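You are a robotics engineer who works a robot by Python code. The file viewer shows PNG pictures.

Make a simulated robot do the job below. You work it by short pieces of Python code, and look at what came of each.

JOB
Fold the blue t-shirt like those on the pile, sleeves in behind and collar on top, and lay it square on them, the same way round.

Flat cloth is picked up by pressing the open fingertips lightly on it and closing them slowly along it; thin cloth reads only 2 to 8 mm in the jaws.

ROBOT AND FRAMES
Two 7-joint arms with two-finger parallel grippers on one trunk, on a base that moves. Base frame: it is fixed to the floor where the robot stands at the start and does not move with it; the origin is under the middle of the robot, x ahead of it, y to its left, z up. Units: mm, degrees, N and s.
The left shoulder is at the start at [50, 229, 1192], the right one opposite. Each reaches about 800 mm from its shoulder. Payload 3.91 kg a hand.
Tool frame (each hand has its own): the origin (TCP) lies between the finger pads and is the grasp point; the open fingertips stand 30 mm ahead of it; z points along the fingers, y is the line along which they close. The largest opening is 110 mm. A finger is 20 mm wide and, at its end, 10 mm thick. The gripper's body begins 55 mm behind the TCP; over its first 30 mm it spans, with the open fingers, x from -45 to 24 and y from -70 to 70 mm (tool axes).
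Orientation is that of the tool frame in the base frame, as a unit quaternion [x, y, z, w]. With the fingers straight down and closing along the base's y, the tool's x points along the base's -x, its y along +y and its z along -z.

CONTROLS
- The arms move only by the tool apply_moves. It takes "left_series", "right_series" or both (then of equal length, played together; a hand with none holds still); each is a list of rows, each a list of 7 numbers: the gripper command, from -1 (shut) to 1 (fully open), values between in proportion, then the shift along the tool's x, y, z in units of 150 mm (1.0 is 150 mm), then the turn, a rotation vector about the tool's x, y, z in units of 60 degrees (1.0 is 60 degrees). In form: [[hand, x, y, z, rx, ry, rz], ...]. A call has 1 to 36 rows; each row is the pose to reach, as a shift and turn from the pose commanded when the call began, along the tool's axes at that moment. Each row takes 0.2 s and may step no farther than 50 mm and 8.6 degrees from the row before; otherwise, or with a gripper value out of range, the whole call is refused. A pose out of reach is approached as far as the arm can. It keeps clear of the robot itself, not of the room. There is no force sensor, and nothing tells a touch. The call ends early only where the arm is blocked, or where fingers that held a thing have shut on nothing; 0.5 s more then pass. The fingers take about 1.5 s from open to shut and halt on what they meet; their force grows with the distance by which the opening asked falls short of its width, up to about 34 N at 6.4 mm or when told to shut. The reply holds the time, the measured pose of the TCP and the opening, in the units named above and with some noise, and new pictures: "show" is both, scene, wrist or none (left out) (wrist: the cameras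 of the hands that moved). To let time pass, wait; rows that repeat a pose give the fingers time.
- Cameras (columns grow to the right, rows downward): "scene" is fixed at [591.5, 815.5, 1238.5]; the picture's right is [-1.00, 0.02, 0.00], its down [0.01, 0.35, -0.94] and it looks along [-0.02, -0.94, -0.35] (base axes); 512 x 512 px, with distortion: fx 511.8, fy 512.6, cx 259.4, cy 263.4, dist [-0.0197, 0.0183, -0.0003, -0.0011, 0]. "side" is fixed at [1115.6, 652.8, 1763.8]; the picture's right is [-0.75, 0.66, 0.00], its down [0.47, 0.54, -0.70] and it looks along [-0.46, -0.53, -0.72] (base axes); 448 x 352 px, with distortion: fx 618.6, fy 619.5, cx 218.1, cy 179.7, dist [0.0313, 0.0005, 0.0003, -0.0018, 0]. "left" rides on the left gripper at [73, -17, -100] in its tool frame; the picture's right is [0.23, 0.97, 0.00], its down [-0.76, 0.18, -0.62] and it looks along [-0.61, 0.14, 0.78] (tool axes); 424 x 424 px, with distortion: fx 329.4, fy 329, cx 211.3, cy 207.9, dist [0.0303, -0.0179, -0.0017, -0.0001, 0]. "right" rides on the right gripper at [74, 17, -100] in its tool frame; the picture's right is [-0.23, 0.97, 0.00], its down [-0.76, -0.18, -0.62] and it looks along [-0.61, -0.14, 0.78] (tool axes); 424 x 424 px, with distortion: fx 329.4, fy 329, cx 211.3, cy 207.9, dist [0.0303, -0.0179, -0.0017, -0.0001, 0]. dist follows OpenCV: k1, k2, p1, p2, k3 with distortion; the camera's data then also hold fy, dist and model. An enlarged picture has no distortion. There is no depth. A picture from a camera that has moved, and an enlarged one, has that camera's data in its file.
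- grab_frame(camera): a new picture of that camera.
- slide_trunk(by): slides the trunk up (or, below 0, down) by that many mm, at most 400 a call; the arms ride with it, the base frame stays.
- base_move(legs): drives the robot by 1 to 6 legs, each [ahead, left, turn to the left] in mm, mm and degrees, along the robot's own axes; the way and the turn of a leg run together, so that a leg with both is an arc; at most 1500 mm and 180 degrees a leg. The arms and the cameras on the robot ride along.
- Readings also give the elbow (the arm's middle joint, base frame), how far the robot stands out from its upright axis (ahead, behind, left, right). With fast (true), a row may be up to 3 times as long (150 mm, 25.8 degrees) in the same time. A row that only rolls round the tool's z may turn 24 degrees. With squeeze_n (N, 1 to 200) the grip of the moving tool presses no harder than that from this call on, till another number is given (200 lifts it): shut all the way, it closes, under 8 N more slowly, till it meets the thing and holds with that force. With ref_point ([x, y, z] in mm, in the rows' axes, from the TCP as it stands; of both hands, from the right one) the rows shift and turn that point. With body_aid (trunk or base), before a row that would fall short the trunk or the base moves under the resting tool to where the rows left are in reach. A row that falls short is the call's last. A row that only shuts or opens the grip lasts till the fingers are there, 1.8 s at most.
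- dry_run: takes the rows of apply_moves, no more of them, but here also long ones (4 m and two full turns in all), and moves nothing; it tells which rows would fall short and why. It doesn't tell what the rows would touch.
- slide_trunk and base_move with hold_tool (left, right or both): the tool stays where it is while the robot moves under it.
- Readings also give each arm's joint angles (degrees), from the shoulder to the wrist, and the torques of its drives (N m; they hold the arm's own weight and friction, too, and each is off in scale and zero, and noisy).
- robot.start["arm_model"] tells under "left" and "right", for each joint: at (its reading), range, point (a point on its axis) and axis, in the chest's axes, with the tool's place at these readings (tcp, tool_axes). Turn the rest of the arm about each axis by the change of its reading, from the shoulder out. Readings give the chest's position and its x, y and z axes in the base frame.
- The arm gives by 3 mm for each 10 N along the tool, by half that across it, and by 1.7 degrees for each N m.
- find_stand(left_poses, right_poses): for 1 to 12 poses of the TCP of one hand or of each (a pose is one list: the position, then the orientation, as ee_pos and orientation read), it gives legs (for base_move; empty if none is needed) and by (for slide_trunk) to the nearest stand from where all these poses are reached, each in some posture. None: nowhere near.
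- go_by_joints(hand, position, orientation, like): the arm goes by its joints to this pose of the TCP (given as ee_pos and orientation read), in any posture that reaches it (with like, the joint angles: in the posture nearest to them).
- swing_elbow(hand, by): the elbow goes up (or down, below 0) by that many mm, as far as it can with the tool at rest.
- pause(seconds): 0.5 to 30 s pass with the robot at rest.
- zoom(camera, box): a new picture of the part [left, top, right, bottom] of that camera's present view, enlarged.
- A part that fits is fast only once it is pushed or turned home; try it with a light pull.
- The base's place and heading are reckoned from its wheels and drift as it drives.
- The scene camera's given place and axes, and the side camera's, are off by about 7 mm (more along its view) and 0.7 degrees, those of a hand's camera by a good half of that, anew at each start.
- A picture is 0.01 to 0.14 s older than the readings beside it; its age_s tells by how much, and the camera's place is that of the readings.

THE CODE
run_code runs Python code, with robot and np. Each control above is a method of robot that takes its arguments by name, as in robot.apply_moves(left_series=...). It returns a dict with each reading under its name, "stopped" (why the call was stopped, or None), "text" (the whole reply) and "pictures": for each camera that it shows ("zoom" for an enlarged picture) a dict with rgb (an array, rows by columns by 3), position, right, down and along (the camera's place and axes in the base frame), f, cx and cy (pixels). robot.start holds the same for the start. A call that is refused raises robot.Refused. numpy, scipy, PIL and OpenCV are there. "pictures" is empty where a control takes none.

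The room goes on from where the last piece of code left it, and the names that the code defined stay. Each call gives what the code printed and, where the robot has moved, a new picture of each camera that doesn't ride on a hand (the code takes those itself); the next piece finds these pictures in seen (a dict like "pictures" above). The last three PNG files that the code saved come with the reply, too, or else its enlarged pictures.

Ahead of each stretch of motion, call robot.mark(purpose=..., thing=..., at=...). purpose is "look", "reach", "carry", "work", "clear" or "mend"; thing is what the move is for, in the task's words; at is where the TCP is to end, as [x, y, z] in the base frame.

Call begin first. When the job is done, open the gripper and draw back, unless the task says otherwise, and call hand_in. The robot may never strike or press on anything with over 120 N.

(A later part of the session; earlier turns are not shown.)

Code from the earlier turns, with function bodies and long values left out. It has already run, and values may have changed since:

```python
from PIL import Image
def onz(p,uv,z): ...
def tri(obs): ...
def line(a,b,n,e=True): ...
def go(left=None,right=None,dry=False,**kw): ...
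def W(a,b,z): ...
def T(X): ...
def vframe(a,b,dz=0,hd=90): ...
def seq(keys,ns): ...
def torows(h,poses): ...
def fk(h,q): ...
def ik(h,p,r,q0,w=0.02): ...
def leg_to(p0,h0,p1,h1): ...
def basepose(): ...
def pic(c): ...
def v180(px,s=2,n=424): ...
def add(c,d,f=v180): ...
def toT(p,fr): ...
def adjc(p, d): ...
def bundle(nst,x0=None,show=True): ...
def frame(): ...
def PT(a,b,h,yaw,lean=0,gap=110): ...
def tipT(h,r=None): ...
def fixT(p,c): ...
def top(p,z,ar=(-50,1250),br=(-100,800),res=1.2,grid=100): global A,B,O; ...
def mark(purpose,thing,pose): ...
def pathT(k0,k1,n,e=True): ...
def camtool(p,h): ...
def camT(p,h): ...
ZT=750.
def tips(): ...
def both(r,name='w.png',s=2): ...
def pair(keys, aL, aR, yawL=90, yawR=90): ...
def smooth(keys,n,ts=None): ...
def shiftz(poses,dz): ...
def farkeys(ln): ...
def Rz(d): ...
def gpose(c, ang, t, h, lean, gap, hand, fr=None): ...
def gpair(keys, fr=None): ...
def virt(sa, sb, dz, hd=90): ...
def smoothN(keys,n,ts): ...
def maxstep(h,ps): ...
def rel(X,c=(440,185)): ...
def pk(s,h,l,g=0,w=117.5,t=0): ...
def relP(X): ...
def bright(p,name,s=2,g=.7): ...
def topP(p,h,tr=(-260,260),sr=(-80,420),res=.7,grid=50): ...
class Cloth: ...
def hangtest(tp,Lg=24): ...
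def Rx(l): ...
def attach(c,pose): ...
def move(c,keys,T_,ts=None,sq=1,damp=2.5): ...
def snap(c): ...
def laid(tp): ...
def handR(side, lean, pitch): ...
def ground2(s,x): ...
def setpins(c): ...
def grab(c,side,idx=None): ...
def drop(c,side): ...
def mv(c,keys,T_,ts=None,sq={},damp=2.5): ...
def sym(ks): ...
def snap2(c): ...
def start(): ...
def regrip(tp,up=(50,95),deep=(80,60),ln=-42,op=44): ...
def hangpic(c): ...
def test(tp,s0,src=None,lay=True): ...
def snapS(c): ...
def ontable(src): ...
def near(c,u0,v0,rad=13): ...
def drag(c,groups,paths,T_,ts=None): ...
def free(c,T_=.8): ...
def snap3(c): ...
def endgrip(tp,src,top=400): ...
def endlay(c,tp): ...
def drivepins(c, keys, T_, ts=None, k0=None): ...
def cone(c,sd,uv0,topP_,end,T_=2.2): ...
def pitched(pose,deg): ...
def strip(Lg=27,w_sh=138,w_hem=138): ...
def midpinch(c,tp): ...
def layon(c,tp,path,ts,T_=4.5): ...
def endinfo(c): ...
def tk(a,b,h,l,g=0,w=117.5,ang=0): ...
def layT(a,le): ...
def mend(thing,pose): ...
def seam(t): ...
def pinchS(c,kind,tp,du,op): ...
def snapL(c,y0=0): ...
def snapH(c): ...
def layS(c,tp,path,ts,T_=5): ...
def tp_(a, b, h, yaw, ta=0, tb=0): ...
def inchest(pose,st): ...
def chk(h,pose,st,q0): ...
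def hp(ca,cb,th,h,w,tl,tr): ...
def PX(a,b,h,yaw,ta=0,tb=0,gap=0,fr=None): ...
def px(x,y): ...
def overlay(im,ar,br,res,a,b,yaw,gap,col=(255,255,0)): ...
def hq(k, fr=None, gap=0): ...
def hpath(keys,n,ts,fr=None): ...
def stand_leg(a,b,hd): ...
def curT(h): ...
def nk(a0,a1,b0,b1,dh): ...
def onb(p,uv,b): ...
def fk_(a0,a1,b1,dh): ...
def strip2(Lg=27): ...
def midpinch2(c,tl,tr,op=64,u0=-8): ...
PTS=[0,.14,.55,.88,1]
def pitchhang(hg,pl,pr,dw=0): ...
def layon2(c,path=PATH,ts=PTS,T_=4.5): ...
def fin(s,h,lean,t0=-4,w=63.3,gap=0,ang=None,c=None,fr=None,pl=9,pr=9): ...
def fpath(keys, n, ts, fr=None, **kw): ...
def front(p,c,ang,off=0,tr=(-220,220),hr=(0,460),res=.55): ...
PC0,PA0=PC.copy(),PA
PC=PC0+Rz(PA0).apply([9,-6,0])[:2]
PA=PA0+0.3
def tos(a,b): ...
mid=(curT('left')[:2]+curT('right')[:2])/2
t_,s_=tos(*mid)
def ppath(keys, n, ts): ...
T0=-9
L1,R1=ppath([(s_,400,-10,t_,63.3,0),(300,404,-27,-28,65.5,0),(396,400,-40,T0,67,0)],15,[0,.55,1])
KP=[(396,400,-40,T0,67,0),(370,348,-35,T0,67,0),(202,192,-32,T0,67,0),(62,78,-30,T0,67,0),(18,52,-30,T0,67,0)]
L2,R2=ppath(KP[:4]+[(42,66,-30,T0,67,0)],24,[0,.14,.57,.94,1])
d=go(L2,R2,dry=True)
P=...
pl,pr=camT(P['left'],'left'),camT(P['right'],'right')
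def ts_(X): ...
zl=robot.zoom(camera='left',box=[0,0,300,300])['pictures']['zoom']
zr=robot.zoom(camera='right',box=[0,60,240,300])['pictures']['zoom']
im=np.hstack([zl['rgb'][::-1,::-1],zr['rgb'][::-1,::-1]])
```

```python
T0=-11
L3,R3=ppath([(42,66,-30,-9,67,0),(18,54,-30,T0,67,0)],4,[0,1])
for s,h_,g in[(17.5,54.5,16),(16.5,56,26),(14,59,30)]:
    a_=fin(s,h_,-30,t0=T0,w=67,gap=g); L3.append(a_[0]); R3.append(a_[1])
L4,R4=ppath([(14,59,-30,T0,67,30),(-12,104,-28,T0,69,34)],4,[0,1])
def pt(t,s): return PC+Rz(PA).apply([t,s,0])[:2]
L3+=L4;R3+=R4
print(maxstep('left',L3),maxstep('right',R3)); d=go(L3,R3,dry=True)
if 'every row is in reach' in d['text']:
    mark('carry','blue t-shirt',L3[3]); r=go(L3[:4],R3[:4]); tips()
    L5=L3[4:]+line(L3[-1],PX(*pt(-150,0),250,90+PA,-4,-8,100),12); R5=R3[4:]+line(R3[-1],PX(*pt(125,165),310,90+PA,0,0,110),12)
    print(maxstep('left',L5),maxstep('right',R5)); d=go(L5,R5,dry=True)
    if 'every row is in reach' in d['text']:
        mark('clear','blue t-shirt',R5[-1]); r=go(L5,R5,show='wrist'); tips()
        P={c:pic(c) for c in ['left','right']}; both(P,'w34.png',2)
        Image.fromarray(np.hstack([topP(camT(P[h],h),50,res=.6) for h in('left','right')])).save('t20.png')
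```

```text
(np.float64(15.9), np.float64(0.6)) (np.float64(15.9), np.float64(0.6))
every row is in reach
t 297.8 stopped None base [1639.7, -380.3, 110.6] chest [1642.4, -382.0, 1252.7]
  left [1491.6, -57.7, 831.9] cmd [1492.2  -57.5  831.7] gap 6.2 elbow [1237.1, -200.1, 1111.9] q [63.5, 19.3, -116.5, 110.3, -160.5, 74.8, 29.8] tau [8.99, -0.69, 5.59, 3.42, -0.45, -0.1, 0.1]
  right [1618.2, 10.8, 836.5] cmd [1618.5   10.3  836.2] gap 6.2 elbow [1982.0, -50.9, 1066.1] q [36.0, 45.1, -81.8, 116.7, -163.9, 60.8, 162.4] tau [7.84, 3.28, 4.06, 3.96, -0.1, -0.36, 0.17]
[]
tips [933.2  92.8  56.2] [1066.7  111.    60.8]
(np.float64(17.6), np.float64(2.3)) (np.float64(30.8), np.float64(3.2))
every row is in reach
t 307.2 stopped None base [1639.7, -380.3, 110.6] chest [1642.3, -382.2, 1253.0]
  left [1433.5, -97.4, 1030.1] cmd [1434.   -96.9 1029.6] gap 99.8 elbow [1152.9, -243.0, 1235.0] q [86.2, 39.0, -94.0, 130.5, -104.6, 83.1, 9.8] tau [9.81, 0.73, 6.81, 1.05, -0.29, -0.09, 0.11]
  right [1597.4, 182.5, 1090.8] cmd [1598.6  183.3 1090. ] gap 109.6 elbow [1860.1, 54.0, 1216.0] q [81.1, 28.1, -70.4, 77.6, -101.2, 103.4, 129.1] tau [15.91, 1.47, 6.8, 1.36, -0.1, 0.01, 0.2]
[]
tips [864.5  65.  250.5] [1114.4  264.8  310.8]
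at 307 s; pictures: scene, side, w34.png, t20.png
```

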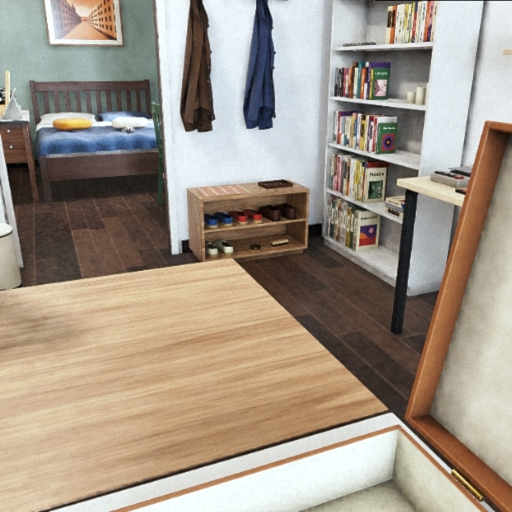

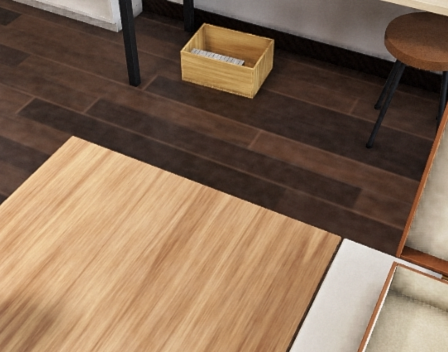

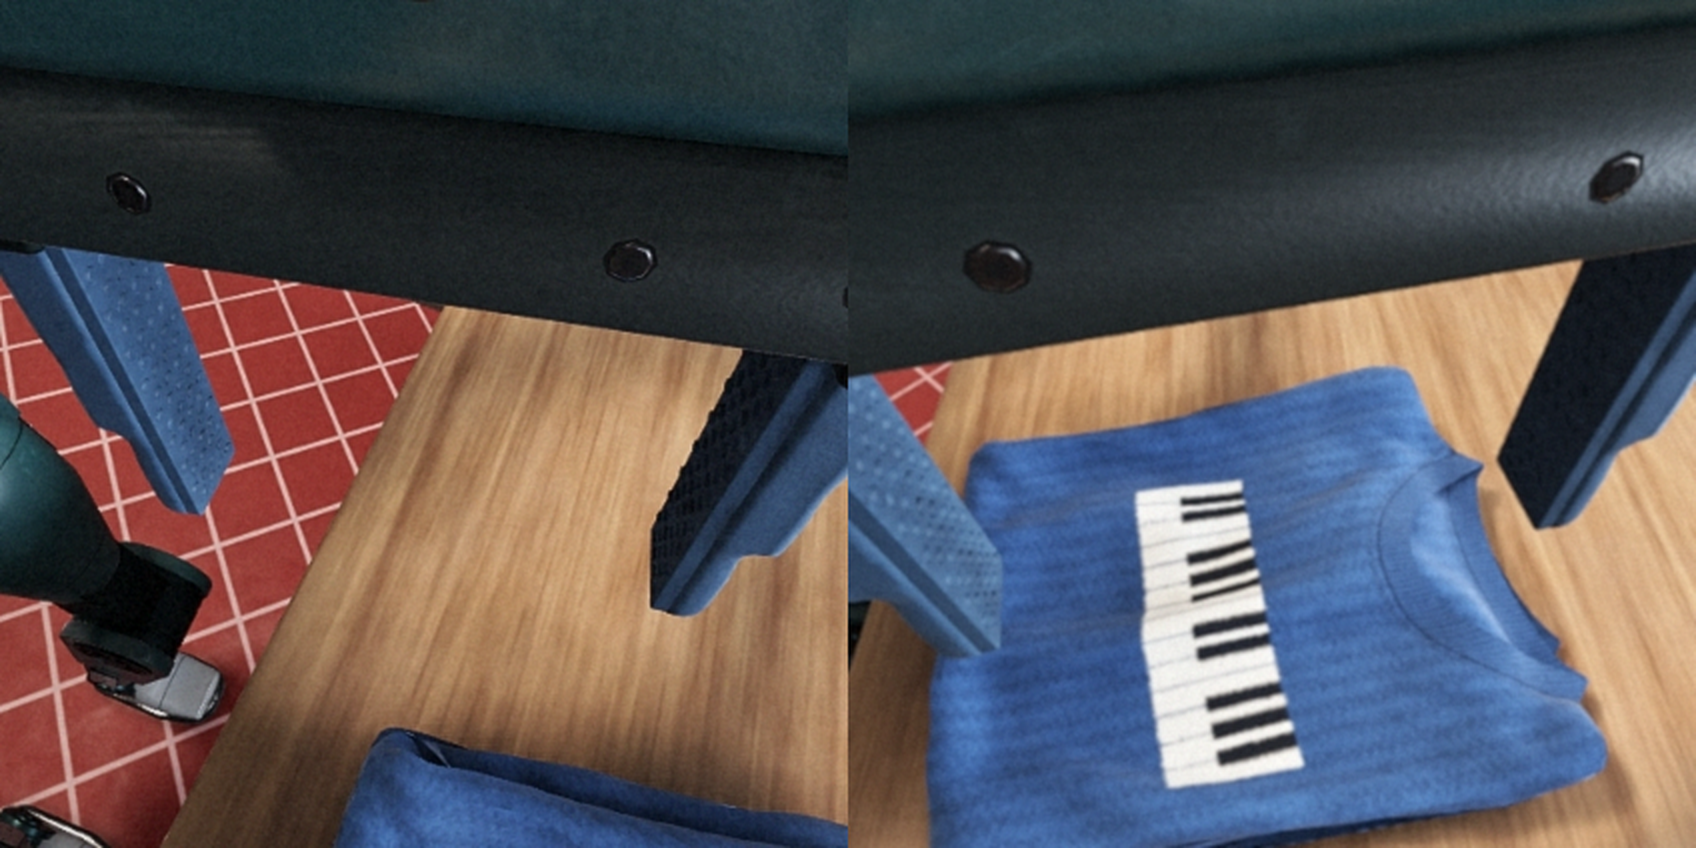

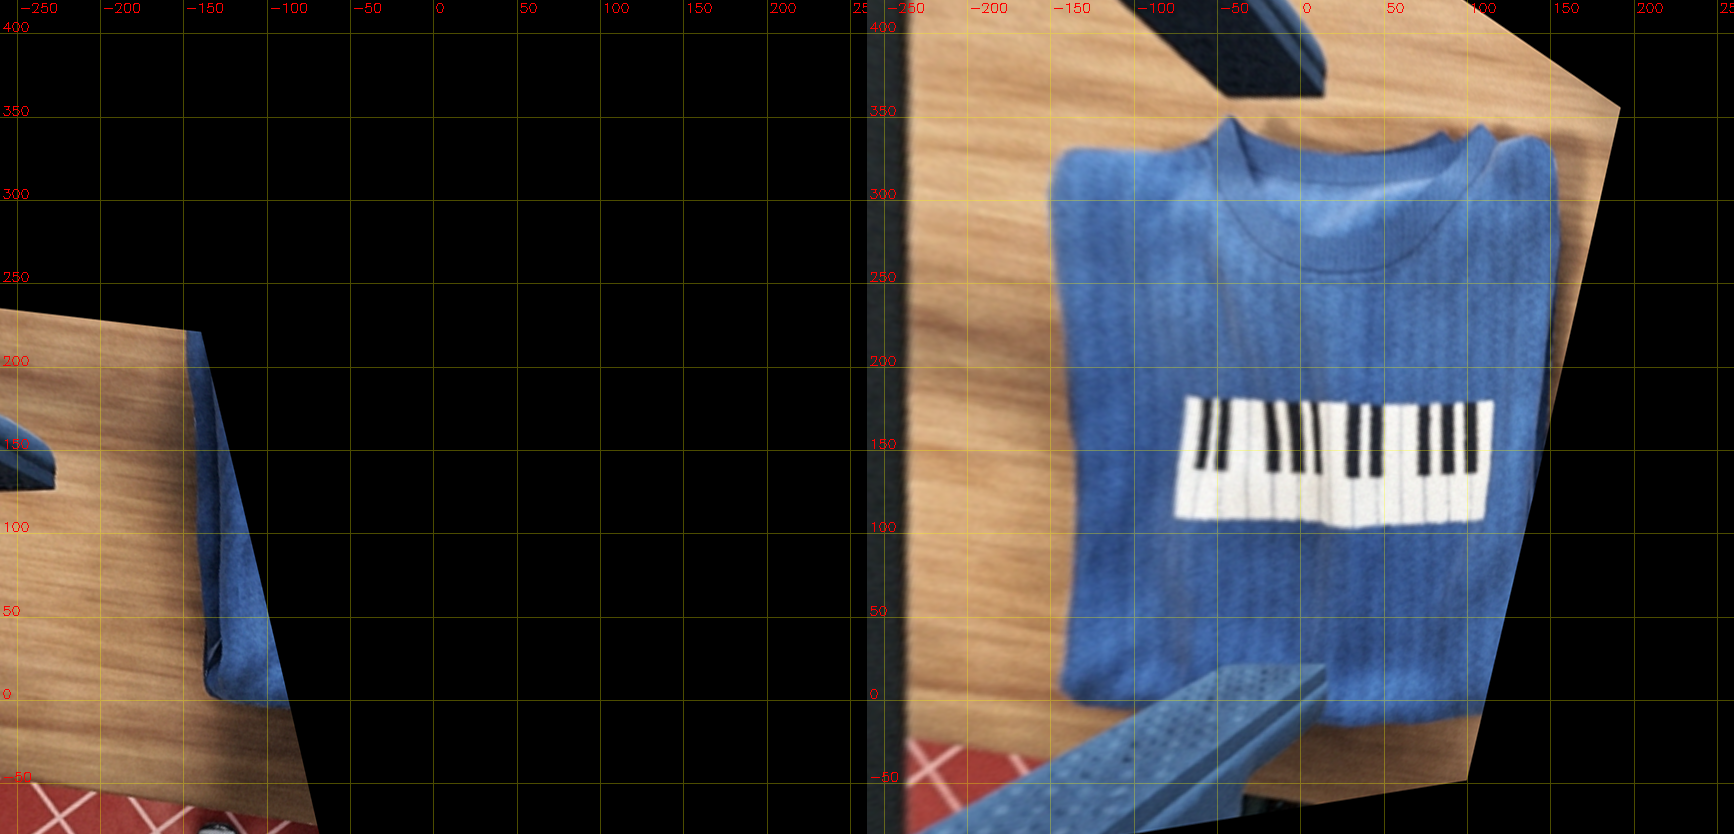

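```python
zr1=robot.zoom(camera='right',box=[20,0,260,240])['pictures']['zoom']; zr2=robot.zoom(camera='right',box=[180,0,420,240])['pictures']['zoom']
im=np.hstack([zr2['rgb'][::-1,::-1],zr1['rgb'][::-1,::-1]]); Image.fromarray((255*(im/255.)**.75).astype(np.uint8)).resize((im.shape[1]*2,im.shape[0]*2),Image.LANCZOS).save('z21.png')
zl=robot.zoom(camera='left',box=[0,0,270,270])['pictures']['zoom']; im=zl['rgb'][::-1,::-1][280:]; Image.fromarray((255*(im/255.)**.6).astype(np.uint8)).resize((im.shape[1]*4,im.shape[0]*4),Image.LANCZOS).save('z22.png')
pl,pr=camT(P['left'],'left'),camT(P['right'],'right'); print('cams',ts_(pl['position']),ts_(pr['position']))
print('corner',[ (ts_(X),e) for X,e in [tri([(pl,px(385,731)),(pr,px(975,447))])]])
for nm,xy in dict(tipL=(1482,466),tipR=(1587,682),piletipR=(1558,642),shL=(1400,370),shR=(1606,755),pianoL=(1137,492),pianoR=(1168,788)).items():
    print(nm,[ts_(onz(pr,px(*xy),ZT+z_)).tolist() for z_ in(30,45,60,75)])
```

```text
cams [-89.   0. 387.] [188. 152. 432.]
corner [(array([-133.,    4.,   60.]), [0.5, 0.5])]
tipL [[-53.0, 360.0, 30.0], [-44.0, 352.0, 45.0], [-35.0, 344.0, 60.0], [-26.0, 337.0, 75.0]]
tipR [[105.0, 355.0, 30.0], [108.0, 348.0, 45.0], [112.0, 340.0, 60.0], [115.0, 332.0, 75.0]]
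piletipR [[80.0, 350.0, 30.0], [84.0, 343.0, 45.0], [88.0, 335.0, 60.0], [92.0, 328.0, 75.0]]
shL [[-159.0, 334.0, 30.0], [-146.0, 328.0, 45.0], [-133.0, 321.0, 60.0], [-120.0, 314.0, 75.0]]
shR [[143.0, 345.0, 30.0], [145.0, 338.0, 45.0], [147.0, 331.0, 60.0], [148.0, 324.0, 75.0]]
pianoL [[-89.0, 109.0, 30.0], [-79.0, 110.0, 45.0], [-68.0, 112.0, 60.0], [-58.0, 113.0, 75.0]]
pianoR [[106.0, 107.0, 30.0], [109.0, 109.0, 45.0], [112.0, 110.0, 60.0], [115.0, 112.0, 75.0]]
at 307 s; pictures: z21.png, z22.png
```

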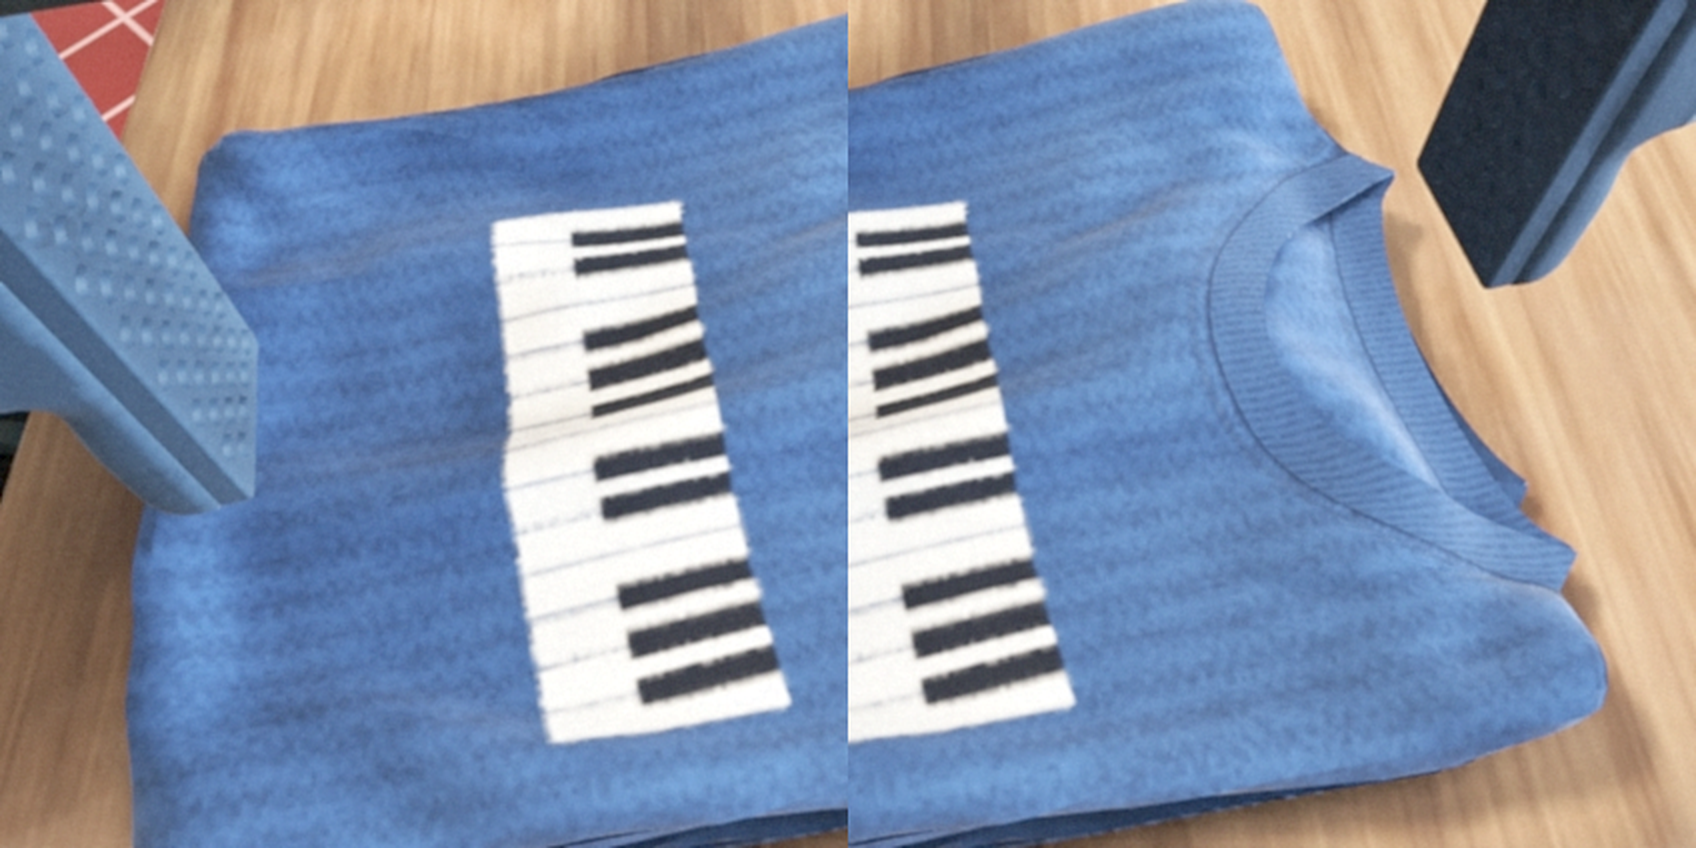

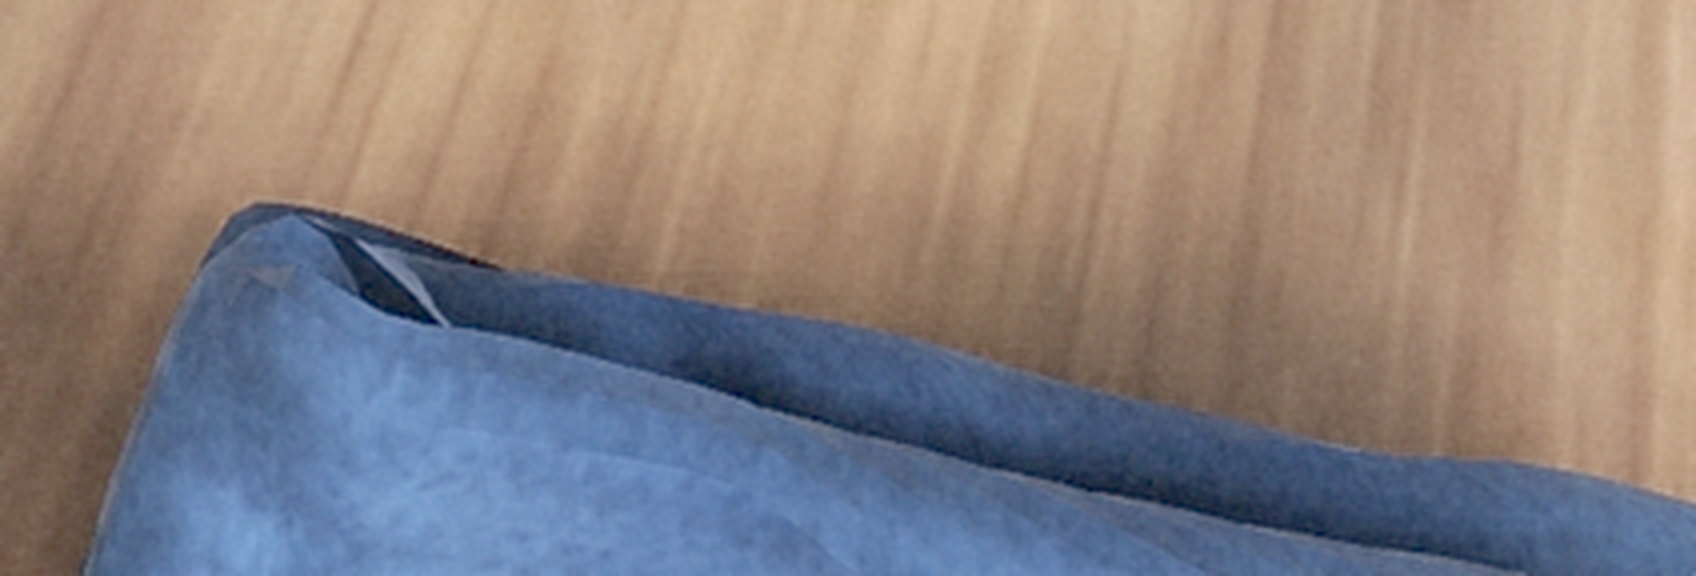

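Request:
hand_in()

```text
Handed in.
```

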